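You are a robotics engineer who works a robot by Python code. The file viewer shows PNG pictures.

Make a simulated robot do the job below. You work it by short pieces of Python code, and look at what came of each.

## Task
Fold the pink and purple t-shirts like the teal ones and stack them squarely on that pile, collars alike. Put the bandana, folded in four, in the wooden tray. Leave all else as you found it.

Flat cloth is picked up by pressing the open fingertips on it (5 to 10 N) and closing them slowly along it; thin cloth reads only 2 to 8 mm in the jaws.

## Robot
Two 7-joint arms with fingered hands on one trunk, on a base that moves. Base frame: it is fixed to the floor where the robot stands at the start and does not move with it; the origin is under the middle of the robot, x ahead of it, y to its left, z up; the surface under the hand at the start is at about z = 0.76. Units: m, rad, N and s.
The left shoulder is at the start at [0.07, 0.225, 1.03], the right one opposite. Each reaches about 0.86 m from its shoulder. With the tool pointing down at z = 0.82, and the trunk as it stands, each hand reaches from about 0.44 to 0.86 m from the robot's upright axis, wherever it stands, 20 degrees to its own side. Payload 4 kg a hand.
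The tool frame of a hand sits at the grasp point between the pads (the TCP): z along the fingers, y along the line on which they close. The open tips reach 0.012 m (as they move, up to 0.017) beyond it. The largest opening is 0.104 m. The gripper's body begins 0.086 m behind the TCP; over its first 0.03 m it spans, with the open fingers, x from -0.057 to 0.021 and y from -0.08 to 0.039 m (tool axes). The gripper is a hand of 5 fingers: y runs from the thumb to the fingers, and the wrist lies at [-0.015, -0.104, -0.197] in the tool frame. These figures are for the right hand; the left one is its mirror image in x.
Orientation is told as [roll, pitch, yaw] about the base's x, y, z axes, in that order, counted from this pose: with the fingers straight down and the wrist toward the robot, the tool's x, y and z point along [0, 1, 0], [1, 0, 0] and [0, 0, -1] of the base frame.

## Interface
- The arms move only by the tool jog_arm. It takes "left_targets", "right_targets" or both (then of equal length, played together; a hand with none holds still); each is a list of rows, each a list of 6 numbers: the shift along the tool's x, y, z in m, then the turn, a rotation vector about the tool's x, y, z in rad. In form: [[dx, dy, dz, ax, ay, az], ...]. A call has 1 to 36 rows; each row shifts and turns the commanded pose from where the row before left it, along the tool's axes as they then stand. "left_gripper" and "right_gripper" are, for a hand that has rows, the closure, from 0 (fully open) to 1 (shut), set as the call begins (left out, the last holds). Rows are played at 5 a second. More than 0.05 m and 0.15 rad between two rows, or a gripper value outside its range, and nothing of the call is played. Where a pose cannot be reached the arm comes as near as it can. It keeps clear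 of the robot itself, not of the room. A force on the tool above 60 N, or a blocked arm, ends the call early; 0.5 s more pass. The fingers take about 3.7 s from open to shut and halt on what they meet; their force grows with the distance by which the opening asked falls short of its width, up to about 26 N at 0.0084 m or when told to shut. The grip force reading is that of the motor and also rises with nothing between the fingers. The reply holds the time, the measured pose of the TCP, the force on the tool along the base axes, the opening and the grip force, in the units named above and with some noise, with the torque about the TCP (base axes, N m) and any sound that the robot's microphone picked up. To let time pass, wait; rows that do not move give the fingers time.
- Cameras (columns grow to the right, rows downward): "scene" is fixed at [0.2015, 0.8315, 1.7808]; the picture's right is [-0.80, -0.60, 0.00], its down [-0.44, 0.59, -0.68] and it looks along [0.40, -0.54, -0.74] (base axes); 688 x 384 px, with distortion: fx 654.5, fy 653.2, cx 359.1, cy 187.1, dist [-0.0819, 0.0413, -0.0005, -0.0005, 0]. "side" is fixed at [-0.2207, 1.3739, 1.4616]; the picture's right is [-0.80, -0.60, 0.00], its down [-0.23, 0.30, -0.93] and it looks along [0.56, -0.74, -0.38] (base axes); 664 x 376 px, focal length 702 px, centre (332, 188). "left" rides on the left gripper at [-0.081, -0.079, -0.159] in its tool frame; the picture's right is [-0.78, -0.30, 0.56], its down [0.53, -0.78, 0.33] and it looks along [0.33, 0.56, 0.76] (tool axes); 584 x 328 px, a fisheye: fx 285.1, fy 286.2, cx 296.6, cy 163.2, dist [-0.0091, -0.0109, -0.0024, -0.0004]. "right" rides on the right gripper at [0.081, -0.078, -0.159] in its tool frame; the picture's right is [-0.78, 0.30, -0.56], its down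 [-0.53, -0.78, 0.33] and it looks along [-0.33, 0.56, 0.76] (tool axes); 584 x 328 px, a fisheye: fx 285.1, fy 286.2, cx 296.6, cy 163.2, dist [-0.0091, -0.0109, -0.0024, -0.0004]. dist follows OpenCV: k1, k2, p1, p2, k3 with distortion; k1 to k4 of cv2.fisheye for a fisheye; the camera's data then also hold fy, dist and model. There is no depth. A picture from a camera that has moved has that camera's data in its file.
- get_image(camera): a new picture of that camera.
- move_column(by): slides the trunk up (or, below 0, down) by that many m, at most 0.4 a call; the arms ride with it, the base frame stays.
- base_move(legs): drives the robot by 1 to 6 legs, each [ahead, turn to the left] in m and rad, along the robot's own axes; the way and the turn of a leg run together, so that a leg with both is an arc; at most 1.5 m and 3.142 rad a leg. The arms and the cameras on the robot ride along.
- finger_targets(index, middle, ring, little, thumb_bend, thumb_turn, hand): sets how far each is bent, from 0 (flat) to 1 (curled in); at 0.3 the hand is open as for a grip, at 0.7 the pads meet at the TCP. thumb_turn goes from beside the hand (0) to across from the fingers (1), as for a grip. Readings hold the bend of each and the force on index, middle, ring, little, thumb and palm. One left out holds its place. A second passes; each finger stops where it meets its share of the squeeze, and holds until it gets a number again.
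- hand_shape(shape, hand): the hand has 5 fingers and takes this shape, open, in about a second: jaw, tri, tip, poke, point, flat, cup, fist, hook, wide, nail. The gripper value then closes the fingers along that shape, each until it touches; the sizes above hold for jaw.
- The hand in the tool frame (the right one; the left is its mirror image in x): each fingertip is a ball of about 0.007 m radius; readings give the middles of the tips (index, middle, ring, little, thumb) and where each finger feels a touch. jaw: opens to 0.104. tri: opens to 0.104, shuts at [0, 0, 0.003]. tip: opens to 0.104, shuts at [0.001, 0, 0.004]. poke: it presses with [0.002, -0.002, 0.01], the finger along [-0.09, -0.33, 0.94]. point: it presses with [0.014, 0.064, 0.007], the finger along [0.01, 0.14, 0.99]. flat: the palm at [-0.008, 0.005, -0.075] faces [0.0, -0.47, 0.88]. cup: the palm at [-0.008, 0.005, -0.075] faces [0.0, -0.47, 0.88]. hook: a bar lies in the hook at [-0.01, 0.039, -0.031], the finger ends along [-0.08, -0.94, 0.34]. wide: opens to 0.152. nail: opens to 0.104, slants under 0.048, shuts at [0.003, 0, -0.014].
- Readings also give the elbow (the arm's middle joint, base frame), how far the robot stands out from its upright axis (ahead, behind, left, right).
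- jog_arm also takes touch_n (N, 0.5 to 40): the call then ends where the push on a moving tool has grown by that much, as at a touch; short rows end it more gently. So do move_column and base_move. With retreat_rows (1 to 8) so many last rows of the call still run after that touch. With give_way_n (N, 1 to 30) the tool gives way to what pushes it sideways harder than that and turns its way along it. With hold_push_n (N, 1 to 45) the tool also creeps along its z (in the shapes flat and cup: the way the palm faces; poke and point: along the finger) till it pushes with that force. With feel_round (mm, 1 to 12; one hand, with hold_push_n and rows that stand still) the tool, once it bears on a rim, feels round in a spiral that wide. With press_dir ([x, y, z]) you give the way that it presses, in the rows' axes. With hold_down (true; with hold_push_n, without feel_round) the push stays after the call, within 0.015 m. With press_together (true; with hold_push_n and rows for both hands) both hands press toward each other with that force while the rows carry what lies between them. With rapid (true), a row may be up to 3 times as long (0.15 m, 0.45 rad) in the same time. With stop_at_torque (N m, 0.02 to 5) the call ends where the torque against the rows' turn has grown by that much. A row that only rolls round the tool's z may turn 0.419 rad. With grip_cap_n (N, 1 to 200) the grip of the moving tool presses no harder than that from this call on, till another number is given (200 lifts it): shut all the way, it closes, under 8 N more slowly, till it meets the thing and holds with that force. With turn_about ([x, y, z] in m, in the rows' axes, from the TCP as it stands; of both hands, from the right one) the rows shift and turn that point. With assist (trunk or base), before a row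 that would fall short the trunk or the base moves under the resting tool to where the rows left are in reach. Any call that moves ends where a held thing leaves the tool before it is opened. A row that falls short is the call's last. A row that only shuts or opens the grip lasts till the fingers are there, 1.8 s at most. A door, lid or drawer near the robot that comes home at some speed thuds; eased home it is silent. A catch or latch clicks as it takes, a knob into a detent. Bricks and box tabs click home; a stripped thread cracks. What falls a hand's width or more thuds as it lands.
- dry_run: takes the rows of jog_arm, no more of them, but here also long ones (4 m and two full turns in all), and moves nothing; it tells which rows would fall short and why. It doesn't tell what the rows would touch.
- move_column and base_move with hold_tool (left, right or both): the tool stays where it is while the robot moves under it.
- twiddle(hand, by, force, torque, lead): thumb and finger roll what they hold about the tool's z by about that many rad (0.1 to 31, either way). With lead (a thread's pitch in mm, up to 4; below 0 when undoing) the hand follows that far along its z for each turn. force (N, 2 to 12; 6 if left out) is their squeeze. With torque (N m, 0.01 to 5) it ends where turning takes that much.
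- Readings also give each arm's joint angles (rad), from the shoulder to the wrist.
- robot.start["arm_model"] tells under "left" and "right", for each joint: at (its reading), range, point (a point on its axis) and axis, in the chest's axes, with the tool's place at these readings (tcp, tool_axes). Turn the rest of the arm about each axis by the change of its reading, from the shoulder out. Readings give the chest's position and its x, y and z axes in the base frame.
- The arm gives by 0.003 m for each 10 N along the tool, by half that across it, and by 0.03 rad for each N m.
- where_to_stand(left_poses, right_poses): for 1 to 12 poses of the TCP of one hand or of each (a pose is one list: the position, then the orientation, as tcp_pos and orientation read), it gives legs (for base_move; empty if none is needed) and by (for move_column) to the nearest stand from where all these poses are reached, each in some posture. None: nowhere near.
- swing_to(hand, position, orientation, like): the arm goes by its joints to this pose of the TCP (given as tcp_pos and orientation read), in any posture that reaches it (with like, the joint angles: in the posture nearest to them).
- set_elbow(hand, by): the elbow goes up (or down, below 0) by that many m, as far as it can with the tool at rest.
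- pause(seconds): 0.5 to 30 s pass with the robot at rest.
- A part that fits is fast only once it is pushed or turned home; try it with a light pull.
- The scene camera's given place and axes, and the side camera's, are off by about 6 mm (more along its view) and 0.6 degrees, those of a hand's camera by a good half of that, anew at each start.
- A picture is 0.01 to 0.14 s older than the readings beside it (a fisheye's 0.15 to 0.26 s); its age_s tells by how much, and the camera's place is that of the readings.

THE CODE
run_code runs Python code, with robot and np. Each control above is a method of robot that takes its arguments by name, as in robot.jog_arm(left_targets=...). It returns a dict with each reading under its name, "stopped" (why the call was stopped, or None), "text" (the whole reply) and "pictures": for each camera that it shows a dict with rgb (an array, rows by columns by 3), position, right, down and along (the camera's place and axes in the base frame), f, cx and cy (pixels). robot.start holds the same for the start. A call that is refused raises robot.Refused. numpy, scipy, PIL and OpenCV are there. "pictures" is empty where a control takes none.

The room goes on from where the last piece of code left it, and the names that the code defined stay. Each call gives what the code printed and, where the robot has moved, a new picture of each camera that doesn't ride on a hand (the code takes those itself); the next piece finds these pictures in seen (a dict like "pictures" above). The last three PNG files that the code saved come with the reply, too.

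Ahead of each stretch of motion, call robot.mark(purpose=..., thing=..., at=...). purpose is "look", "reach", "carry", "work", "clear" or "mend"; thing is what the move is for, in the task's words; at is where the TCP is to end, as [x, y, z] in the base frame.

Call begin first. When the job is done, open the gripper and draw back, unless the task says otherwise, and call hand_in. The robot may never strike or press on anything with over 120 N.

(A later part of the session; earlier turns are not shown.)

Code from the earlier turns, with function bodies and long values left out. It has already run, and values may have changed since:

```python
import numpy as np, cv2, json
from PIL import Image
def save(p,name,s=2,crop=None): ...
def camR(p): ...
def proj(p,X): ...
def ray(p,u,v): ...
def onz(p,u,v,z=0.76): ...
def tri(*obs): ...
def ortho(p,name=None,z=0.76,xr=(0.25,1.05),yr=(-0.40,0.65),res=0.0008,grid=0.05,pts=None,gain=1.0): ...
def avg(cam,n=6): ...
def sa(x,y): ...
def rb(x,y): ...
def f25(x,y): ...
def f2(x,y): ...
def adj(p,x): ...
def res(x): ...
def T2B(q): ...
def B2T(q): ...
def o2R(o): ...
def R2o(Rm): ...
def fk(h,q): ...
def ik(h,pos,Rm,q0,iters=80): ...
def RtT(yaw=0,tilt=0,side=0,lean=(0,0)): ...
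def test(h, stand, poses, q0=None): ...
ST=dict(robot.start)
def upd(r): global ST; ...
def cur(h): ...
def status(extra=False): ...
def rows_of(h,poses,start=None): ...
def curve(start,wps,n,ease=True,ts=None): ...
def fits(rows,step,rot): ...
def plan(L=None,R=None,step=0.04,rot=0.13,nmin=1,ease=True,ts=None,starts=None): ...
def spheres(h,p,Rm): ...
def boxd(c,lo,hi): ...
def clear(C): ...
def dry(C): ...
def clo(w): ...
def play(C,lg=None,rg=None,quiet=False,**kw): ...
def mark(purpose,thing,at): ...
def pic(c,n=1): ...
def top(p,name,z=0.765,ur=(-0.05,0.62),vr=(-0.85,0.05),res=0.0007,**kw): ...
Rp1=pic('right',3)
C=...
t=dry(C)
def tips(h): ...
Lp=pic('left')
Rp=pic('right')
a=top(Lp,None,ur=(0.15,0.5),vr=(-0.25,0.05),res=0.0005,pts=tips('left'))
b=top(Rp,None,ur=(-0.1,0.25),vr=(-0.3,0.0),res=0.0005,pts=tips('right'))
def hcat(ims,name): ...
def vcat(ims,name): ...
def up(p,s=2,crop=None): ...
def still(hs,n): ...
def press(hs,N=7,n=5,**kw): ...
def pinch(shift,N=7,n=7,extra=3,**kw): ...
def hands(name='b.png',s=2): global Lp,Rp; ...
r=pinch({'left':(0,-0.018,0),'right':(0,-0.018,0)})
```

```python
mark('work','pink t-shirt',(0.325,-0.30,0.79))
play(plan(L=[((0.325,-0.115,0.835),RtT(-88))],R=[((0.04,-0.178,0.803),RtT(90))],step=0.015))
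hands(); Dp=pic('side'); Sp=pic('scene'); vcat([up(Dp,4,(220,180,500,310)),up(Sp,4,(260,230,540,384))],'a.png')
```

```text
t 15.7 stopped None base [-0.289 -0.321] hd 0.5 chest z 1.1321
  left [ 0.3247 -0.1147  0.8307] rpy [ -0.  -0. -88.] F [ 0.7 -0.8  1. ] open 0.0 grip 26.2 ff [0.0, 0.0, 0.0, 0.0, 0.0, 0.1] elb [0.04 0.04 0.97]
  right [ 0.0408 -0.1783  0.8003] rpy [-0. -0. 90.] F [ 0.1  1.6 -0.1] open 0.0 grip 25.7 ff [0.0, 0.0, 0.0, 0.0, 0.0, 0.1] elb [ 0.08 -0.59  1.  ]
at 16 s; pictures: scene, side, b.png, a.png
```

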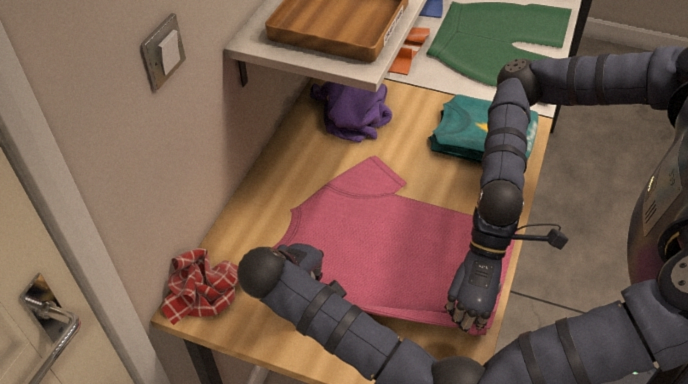

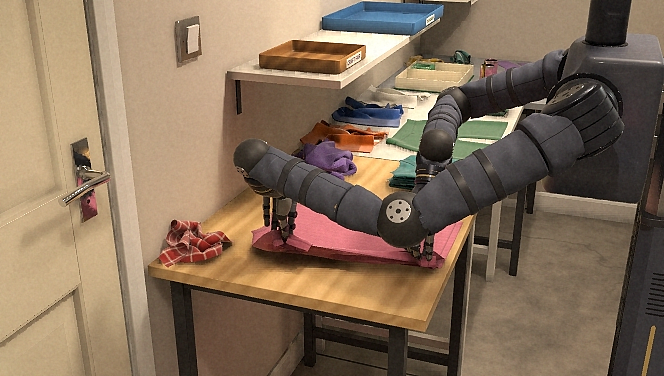

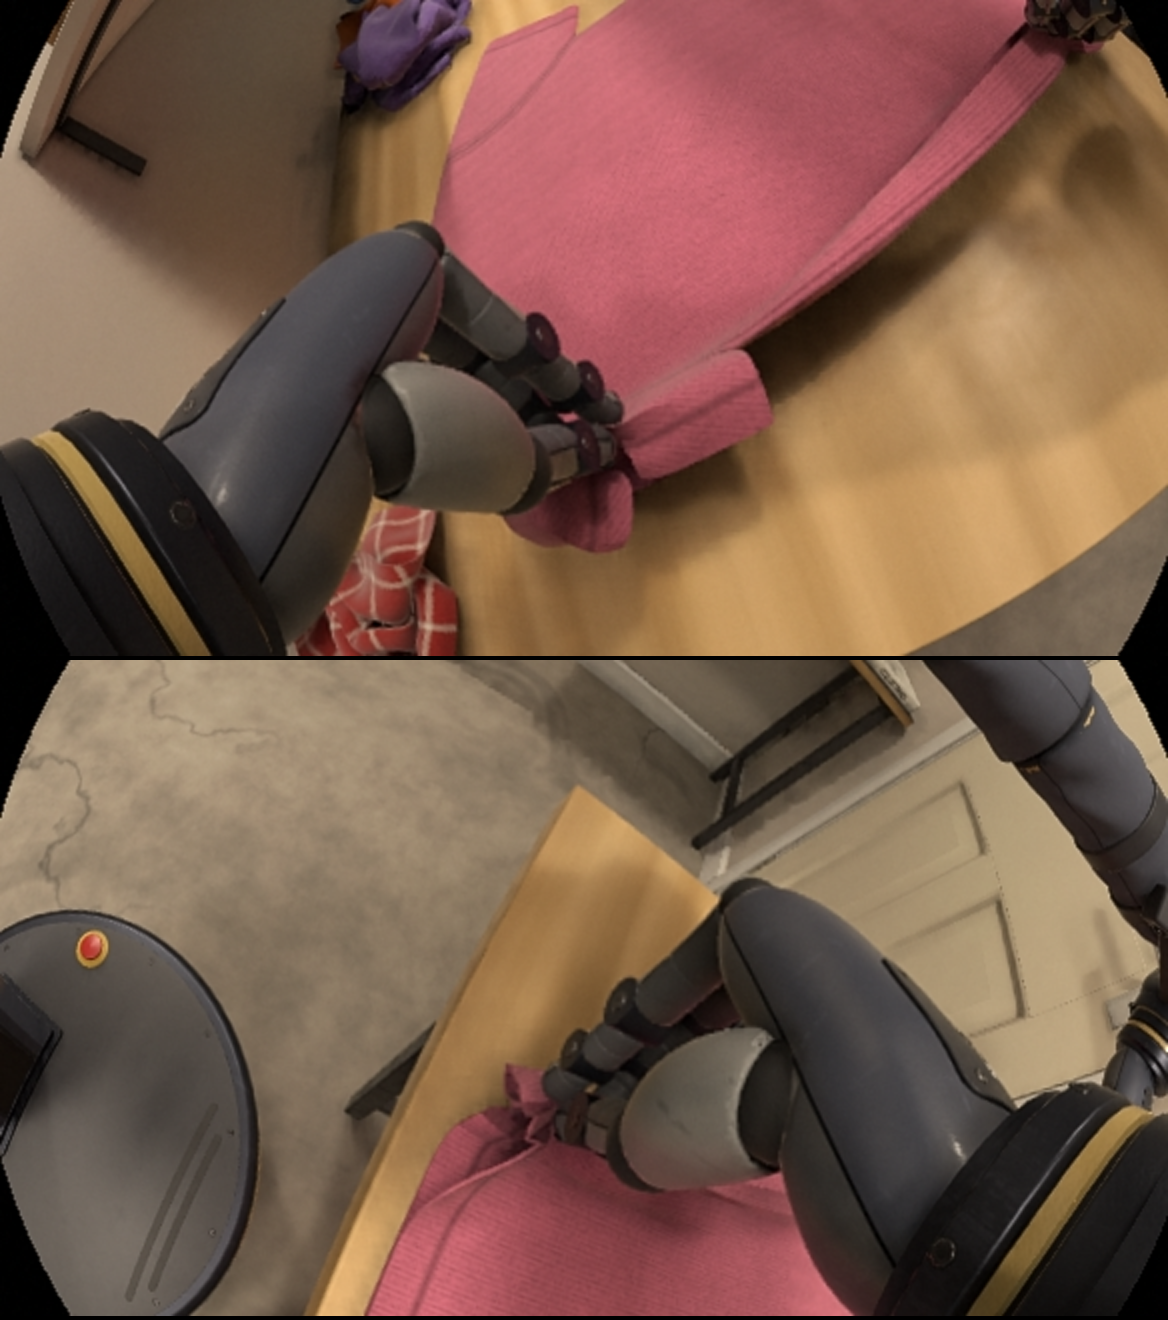

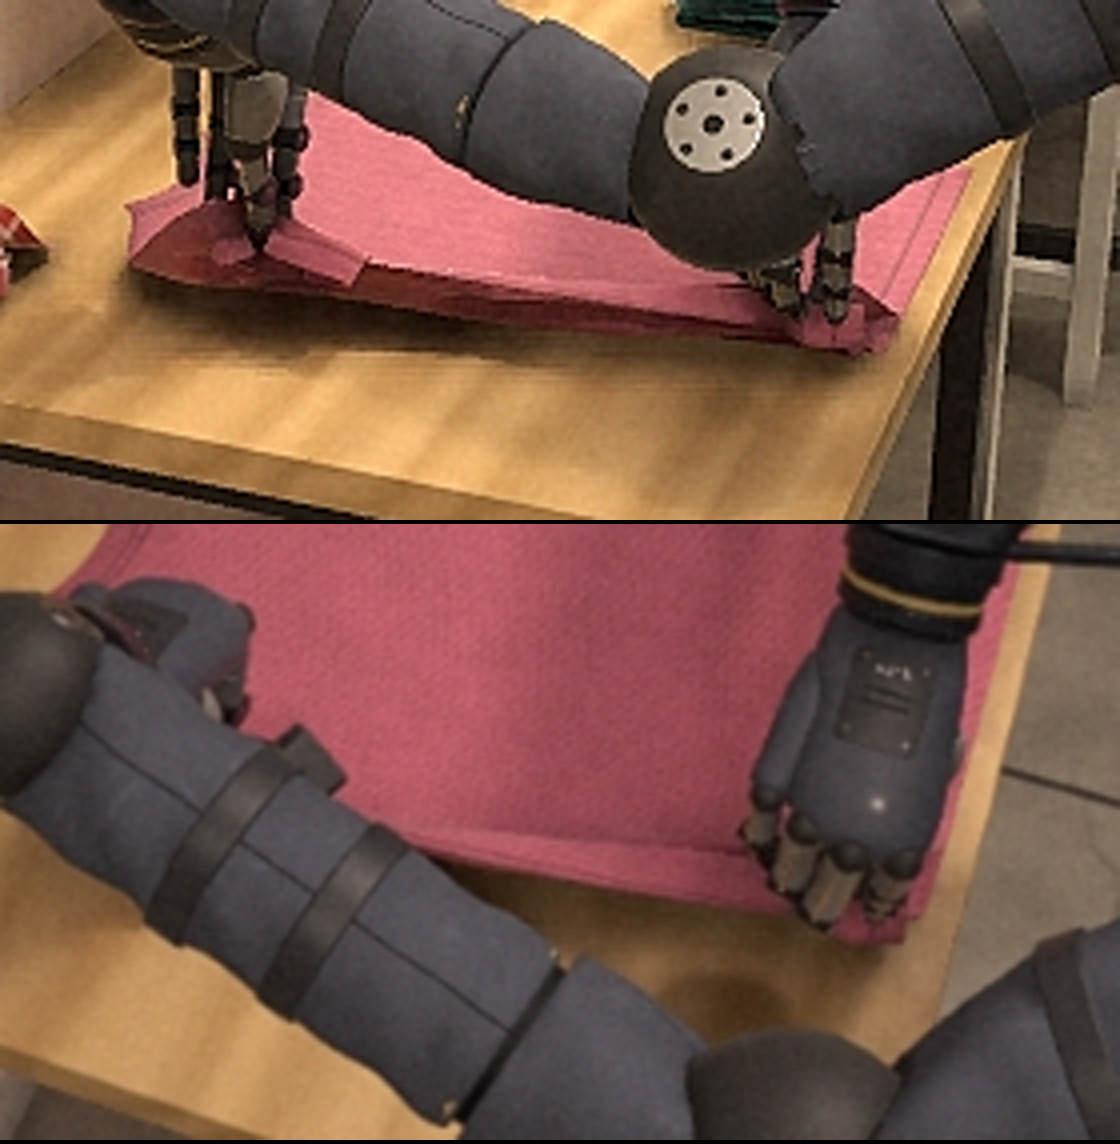

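```python
C=plan(L=[((0.325,-0.185,0.862),RtT(-90,-10)),((0.325,-0.25,0.84),RtT(-92,-22)),((0.325,-0.29,0.795),RtT(-94,-30))],
       R=[((0.04,-0.198,0.808),RtT(90,12)),((0.04,-0.217,0.803),RtT(90,25)),((0.04,-0.23,0.792),RtT(90,35))],step=0.022,ts=[1,2,3])
print(len(C['left']),clear(C),dry(C).split('\n')[0])
play(C)
hands(); Dp=pic('side'); Sp=pic('scene'); top(Sp,'a.png',vr=(-0.6,0.05))
```

```text
13 {'left': {'shelf': np.float64(0.047), 'wall': np.float64(0.204), 'table': np.float64(0.019)}, 'right': {'shelf': np.float64(0.218), 'wall': np.float64(0.489), 'table': np.float64(0.033)}, 'hands': np.float64(0.147)} every row is in reach
t 19.1 stopped None base [-0.289 -0.321] hd 0.5 chest z 1.1321
  left [ 0.3264 -0.2902  0.795 ] rpy [  1.  30. -93.] F [-0.5  0.5  1.4] open 0.0 grip 26.1 ff [0.0, 0.0, 0.0, 0.0, 0.0, 0.0] elb [ 0.09 -0.12  1.01]
  right [ 0.04   -0.2301  0.7913] rpy [  0. -35.  90.] F [2.5 1.3 2.9] open 0.0 grip 26.0 ff [0.0, 0.0, 0.1, 0.0, 0.0, 0.0] elb [ 0.04 -0.72  1.01]
at 19 s; pictures: scene, side, b.png, a.png
```

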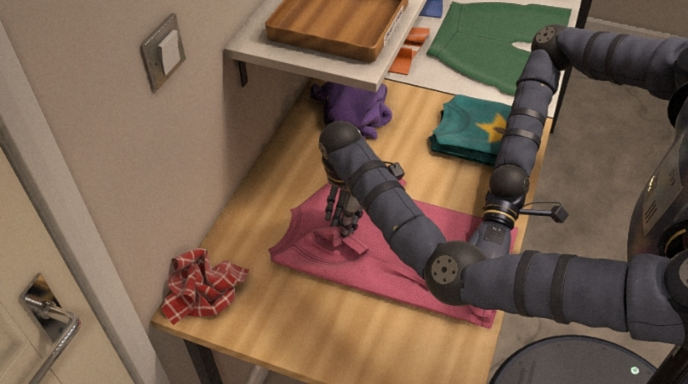

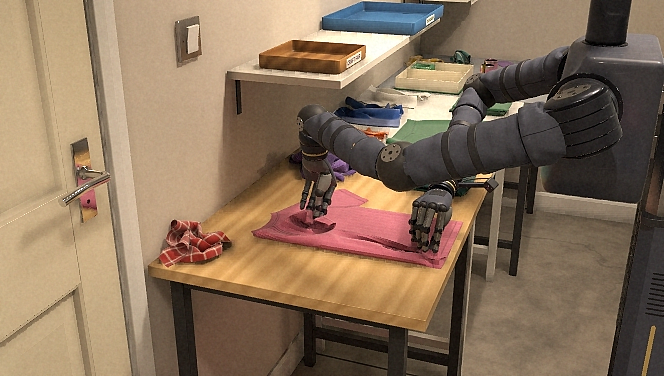

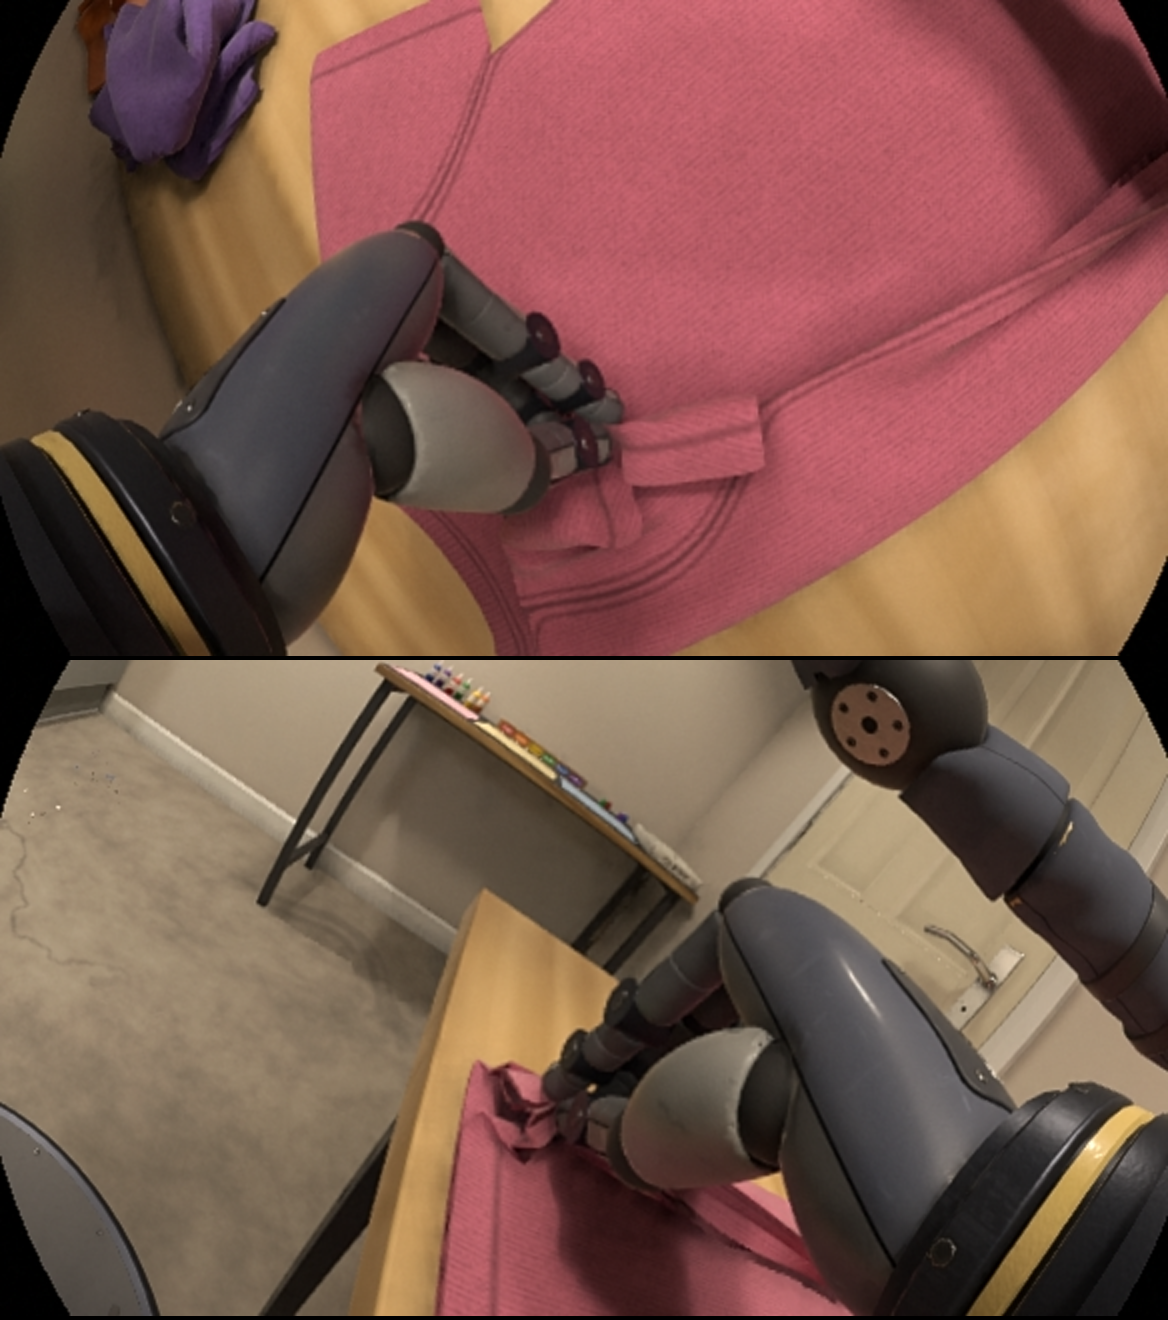

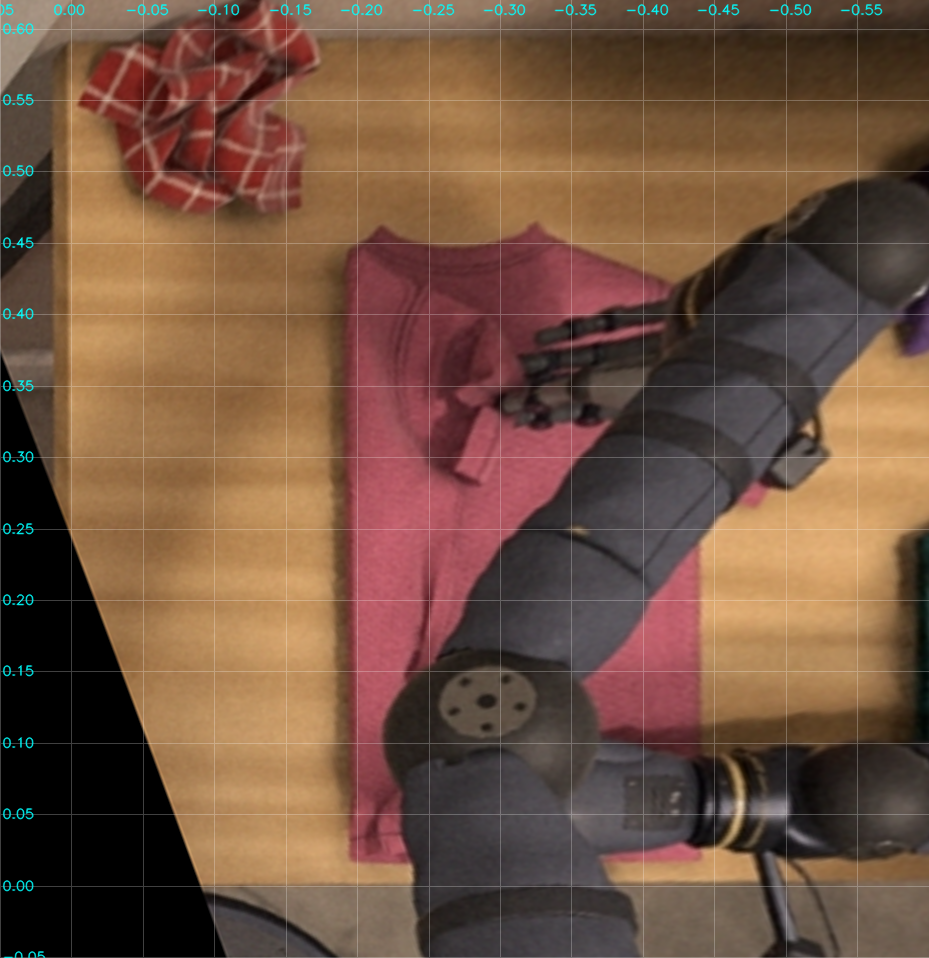

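```python
mark('clear','pink t-shirt',(0.30,-0.33,0.85))
def seq(*Cs):
    out={}
    for C in Cs:
        for h in C: out.setdefault(h,[]); out[h]+=C[h]
    return out
def hold(hs,n): return {h:[cur(h)]*n for h in hs}
C=plan(L=[((0.325,-0.315,0.80),RtT(-93,-30)),((0.30,-0.335,0.85),RtT(-90,-15))],R=[((0.04,-0.26,0.797),RtT(90,35)),((0.06,-0.33,0.85),RtT(85,20))],step=0.02,ts=[1,2.3])
C=seq(hold(['left','right'],3),C); print(clear(C))
play(C,lg=clo(0.022),rg=clo(0.022))
hands(); Sp=pic('scene'); top(Sp,'a.png',vr=(-0.6,0.05))
```

```text
{'left': {'shelf': np.float64(0.026), 'wall': np.float64(0.205), 'table': np.float64(0.019)}, 'right': {'shelf': np.float64(0.203), 'wall': np.float64(0.48), 'table': np.float64(0.033)}, 'hands': np.float64(0.109)}
t 23.0 stopped None base [-0.289 -0.321] hd 0.5 chest z 1.1305
  left [ 0.2993 -0.3346  0.8498] rpy [ -0.  15. -90.] F [-0.6 -0.6  0.9] open 0.0238 grip 0.0 ff [0.0, 0.1, 0.1, 0.1, 0.0, 0.1] elb [ 0.09 -0.08  1.02]
  right [ 0.0597 -0.3301  0.8502] rpy [  0. -20.  85.] F [0.4 2.3 1.1] open 0.0227 grip 0.1 ff [0.1, 0.1, 0.1, 0.1, 0.1, 0.1] elb [-0.   -0.79  1.07]
at 23 s; pictures: scene, side, b.png, a.png
```

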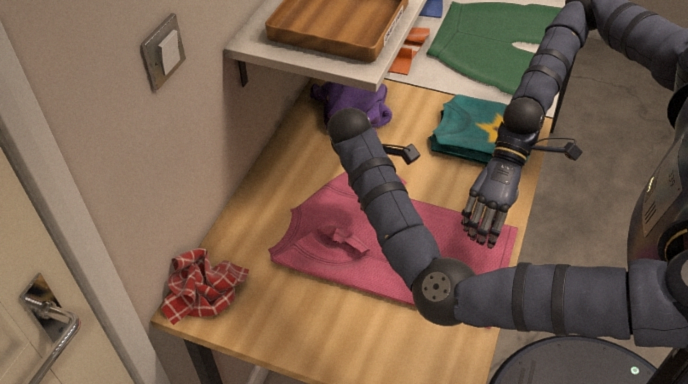

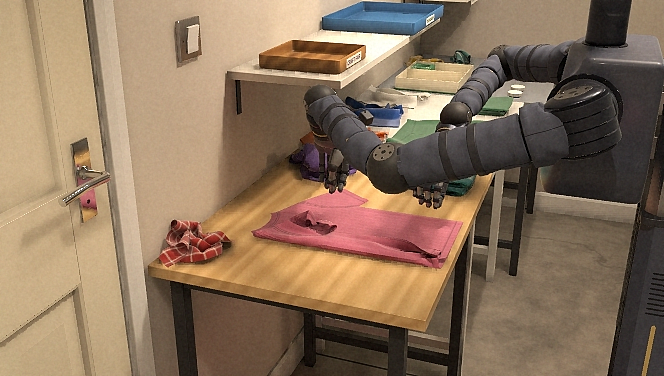

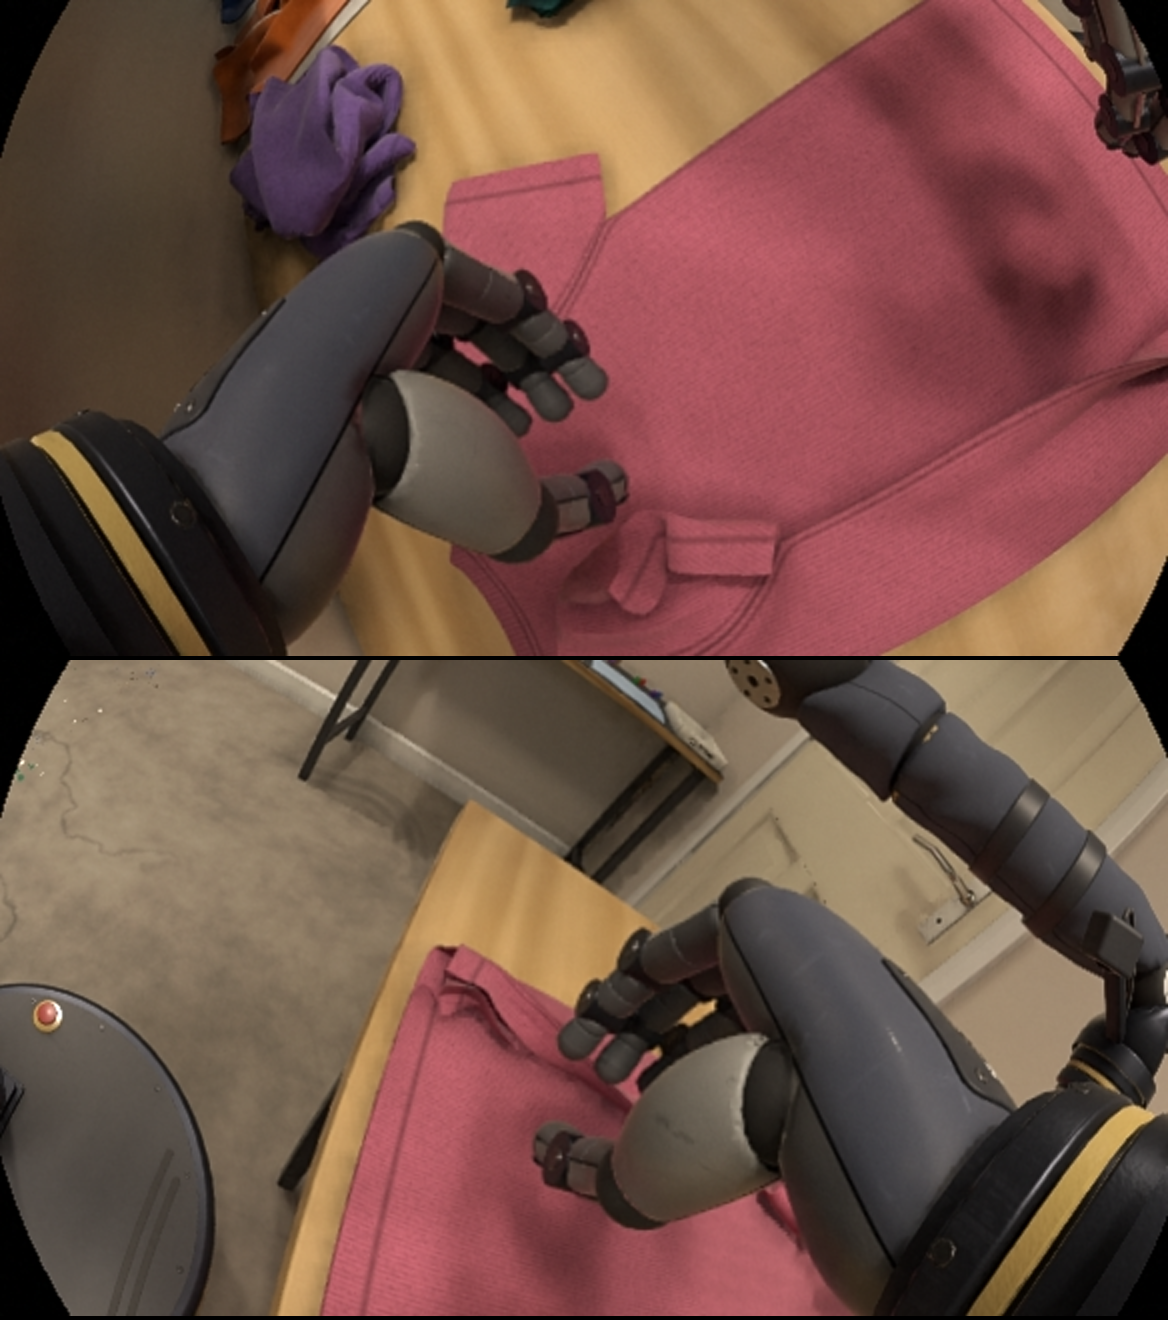

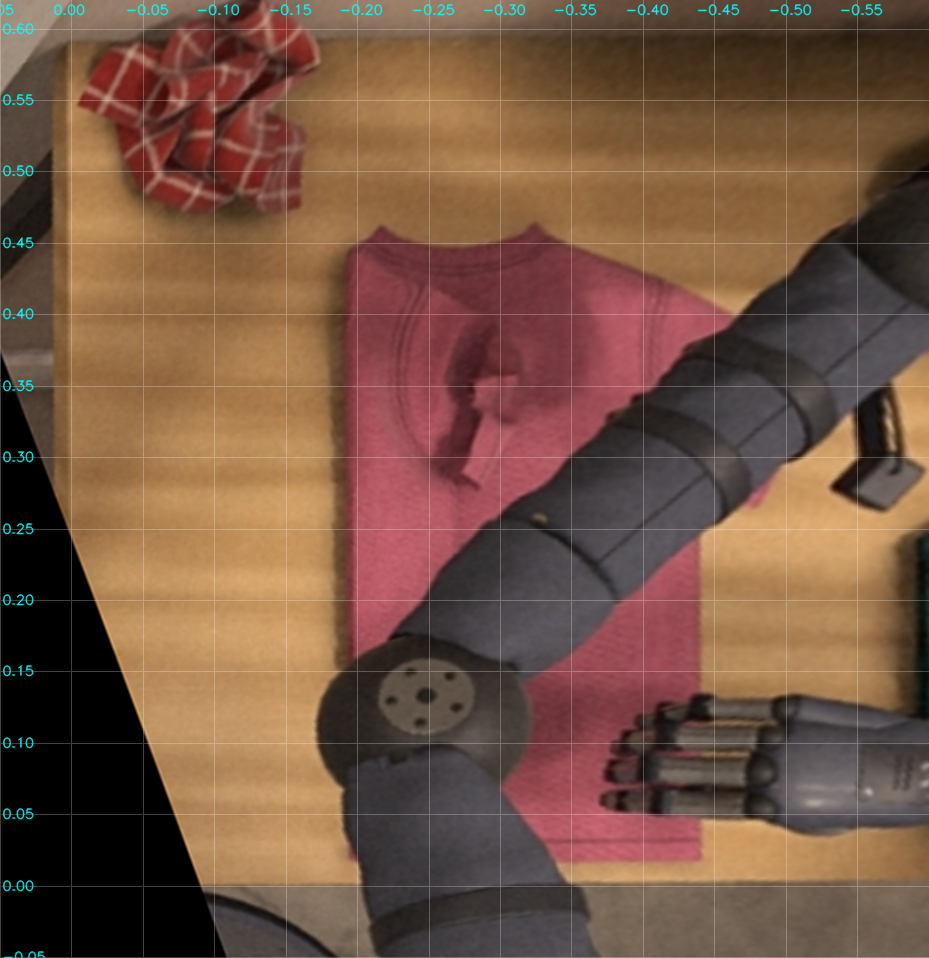

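```python
Lp=pic('left',5); Rp=pic('right',5); Dp=pic('side',8); Sp=pic('scene',8)
hcat([up(Lp,6,(270,230,410,328)),up(Rp,6,(200,130,330,240))],'a.png')
vcat([up(Dp,6,(245,195,460,280)),up(Sp,6,(262,195,420,300))],'b.png')
hcat([top(Lp,None,z=0.775,ur=(0.2,0.47),vr=(-0.38,-0.16),res=0.0004),top(Rp,None,z=0.772,ur=(-0.02,0.25),vr=(-0.38,-0.16),res=0.0004)],'c.png')
```

```text
at 23 s; pictures: a.png, b.png, c.png
```

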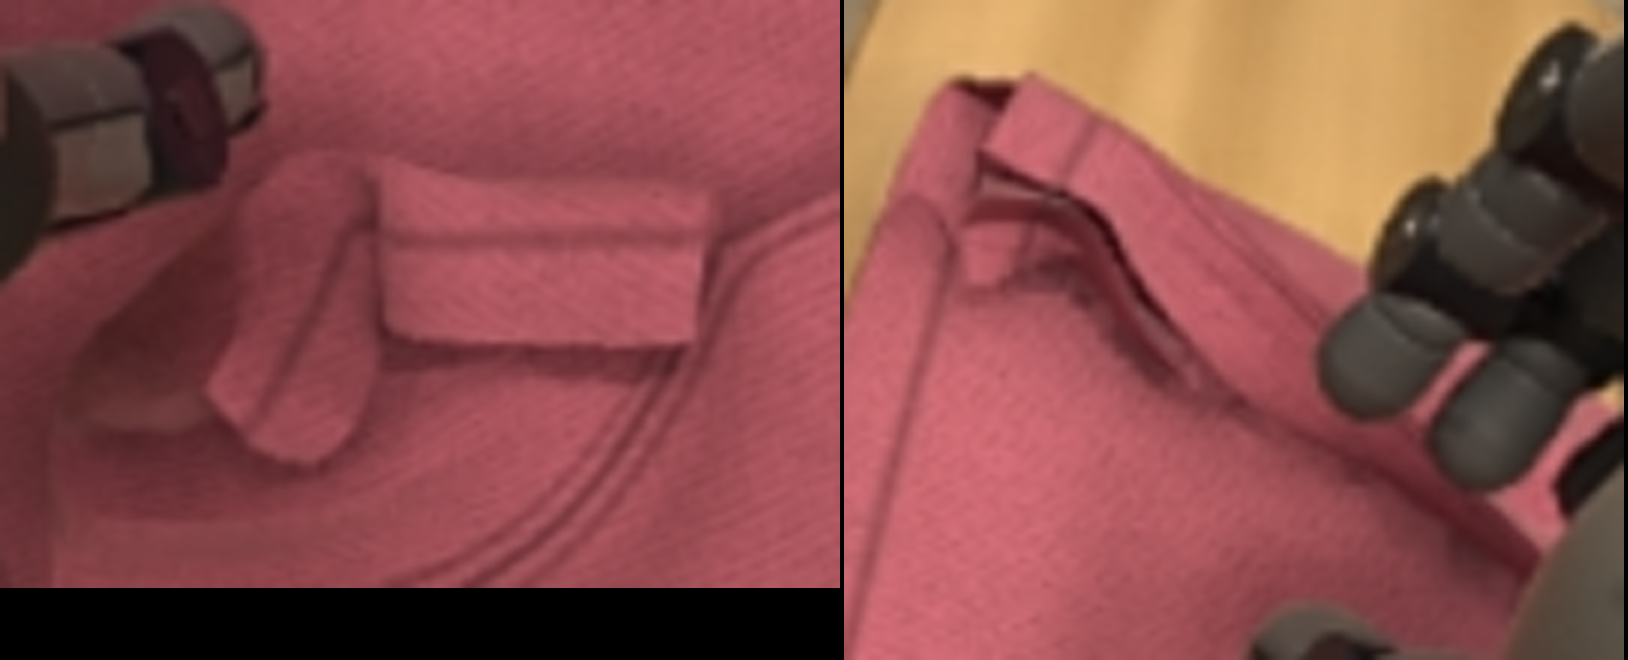

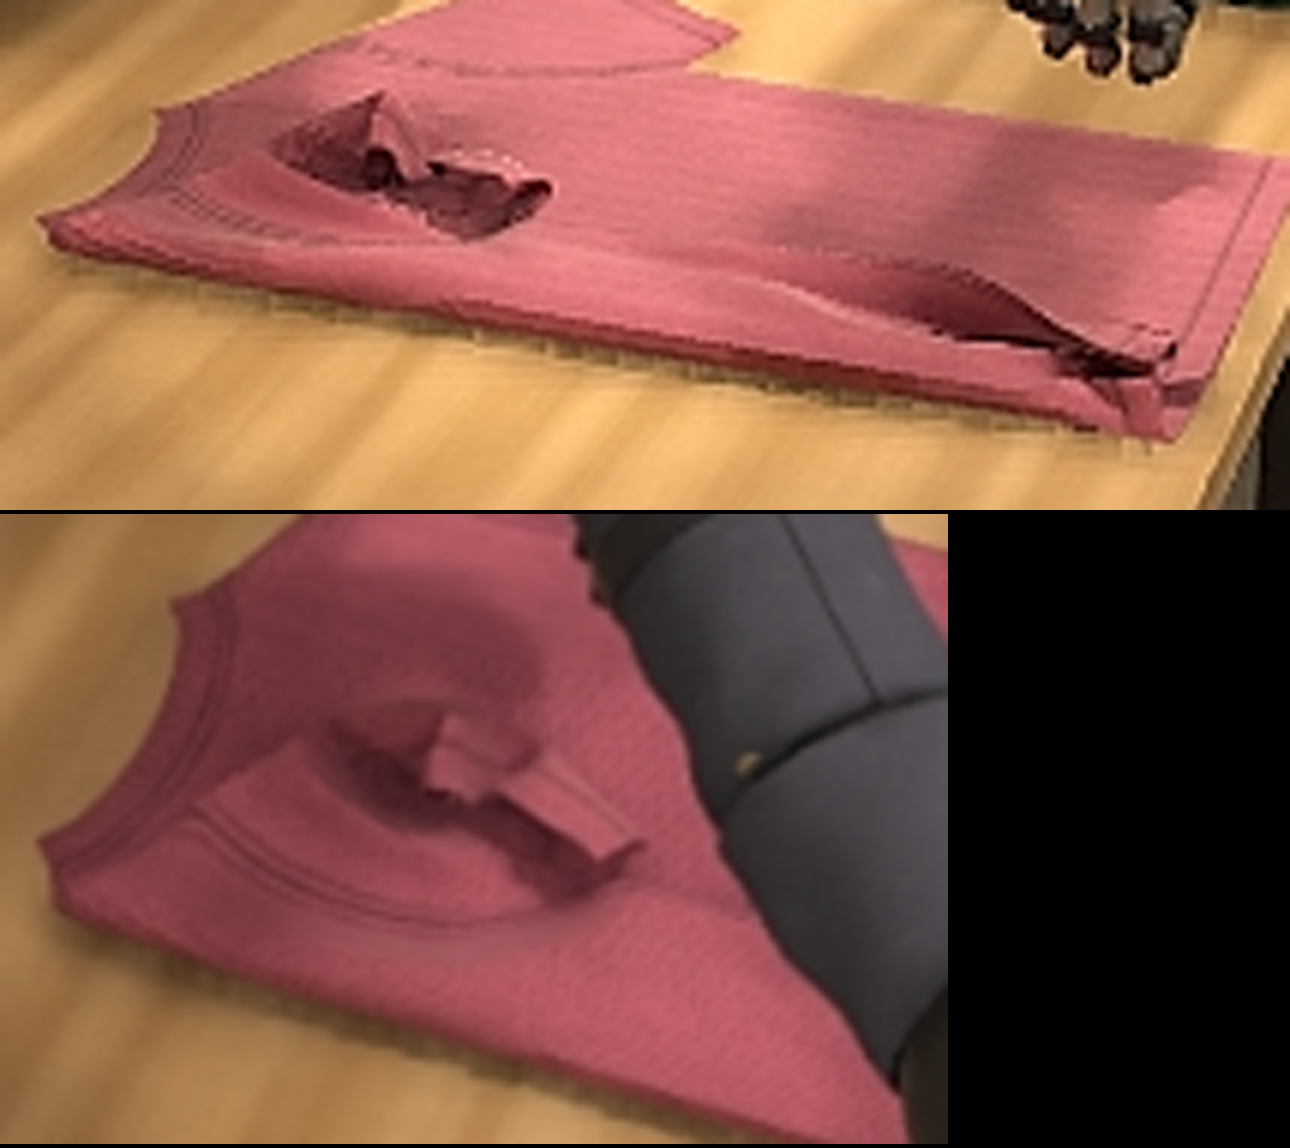

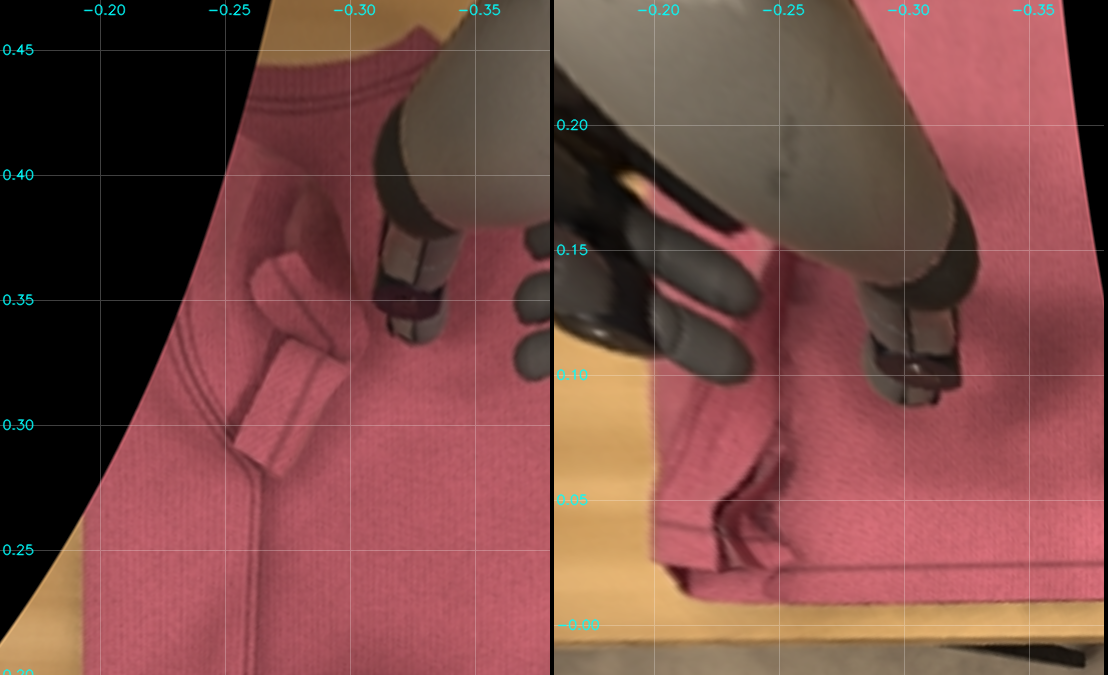

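```python
mark('work','pink t-shirt',(0.315,-0.385,0.785))
C1=plan(L=[((0.33,-0.25,0.835),RtT(-90,-5)),((0.335,-0.212,0.786),RtT(-90))],R=[((0.04,-0.20,0.83),RtT(90,5)),((0.035,-0.158,0.785),RtT(90))],step=0.03,ts=[2,3])
st={h:C1[h][-1] for h in C1}
C2=plan(L=[((0.312,-0.385,0.784),RtT(-90))],R=[((0.035,-0.305,0.783),RtT(90))],step=0.014,starts=st,ease=False)
st={h:C2[h][-1] for h in C2}
C3=plan(L=[((0.27,-0.39,0.83),RtT(-90))],R=[((0.05,-0.40,0.83),RtT(85))],step=0.03,starts=st)
C=seq(C1,C2,C3); print(len(C['left']),clear(C),dry(C).split('\n')[0])
play(C)
hands(); Dp=pic('side',4); Sp=pic('scene',4);vcat([up(Dp,5,(245,180,470,280)),top(Sp,None,vr=(-0.6,-0.1),ur=(-0.03,0.5))],'a.png')
```

```text
26 {'left': {'shelf': np.float64(0.057), 'wall': np.float64(0.195), 'table': np.float64(0.034)}, 'right': {'shelf': np.float64(0.202), 'wall': np.float64(0.483), 'table': np.float64(0.033)}, 'hands': np.float64(0.095)} every row is in reach
t 29.4 stopped None base [-0.289 -0.321] hd 0.5 chest z 1.1305
  left [ 0.2703 -0.3904  0.8311] rpy [ -0.  -0. -90.] F [ 1. -1. -1.] open 0.0238 grip 0.1 ff [0.0, 0.1, 0.0, 0.0, 0.0, 0.0] elb [ 0.07 -0.07  0.97]
  right [ 0.0503 -0.3999  0.8298] rpy [ 0.  0. 85.] F [-0.   0.6 -0.5] open 0.0232 grip 0.0 ff [0.0, 0.0, 0.0, 0.0, 0.0, 0.1] elb [-0.01 -0.8   1.1 ]
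at 29 s; pictures: scene, side, b.png, a.png
```

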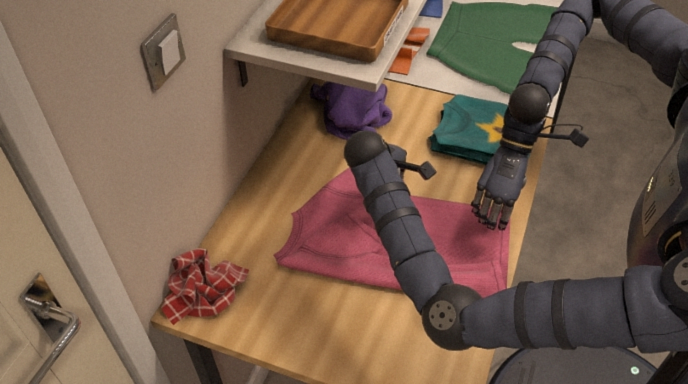

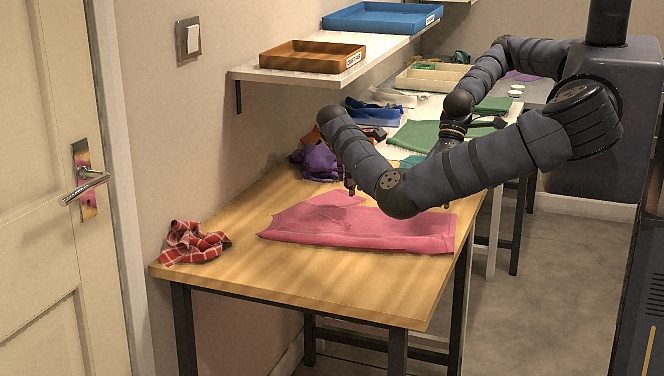

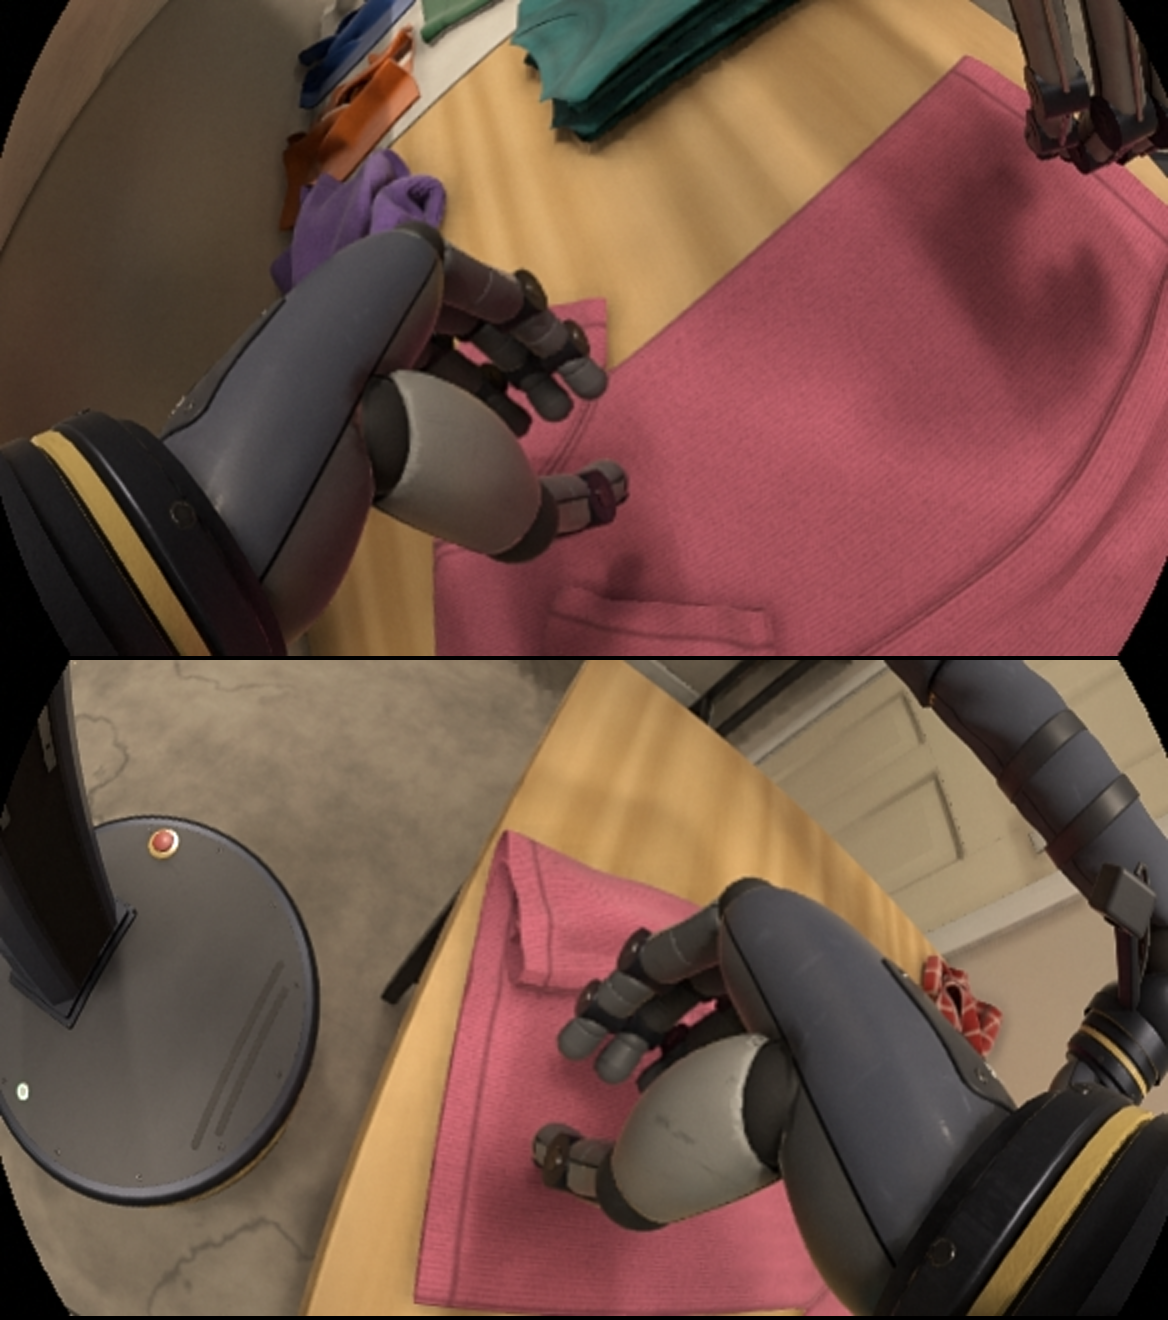

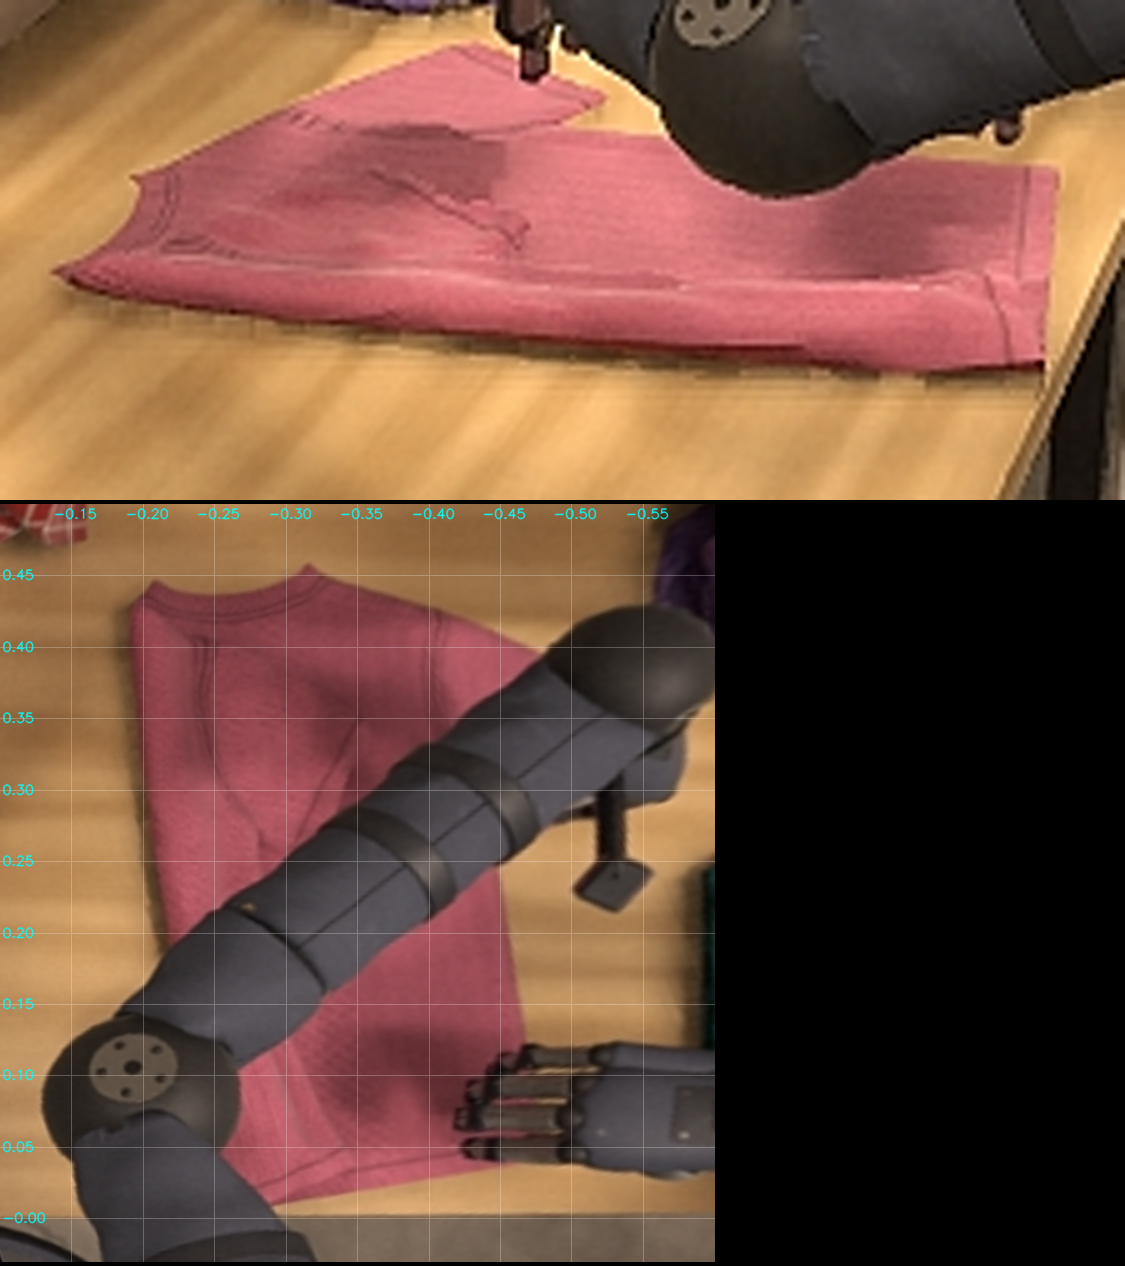

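```python
hcat([top(Lp,None,z=0.763,ur=(-0.02,0.5),vr=(-0.6,-0.15),res=0.0006),top(Rp,None,z=0.763,ur=(-0.02,0.5),vr=(-0.6,-0.15),res=0.0006)],'c.png')
top(Dp,'d.png',z=0.764,ur=(-0.02,0.5),vr=(-0.6,-0.15),res=0.0006)
```

```text
at 29 s; pictures: c.png, d.png
```

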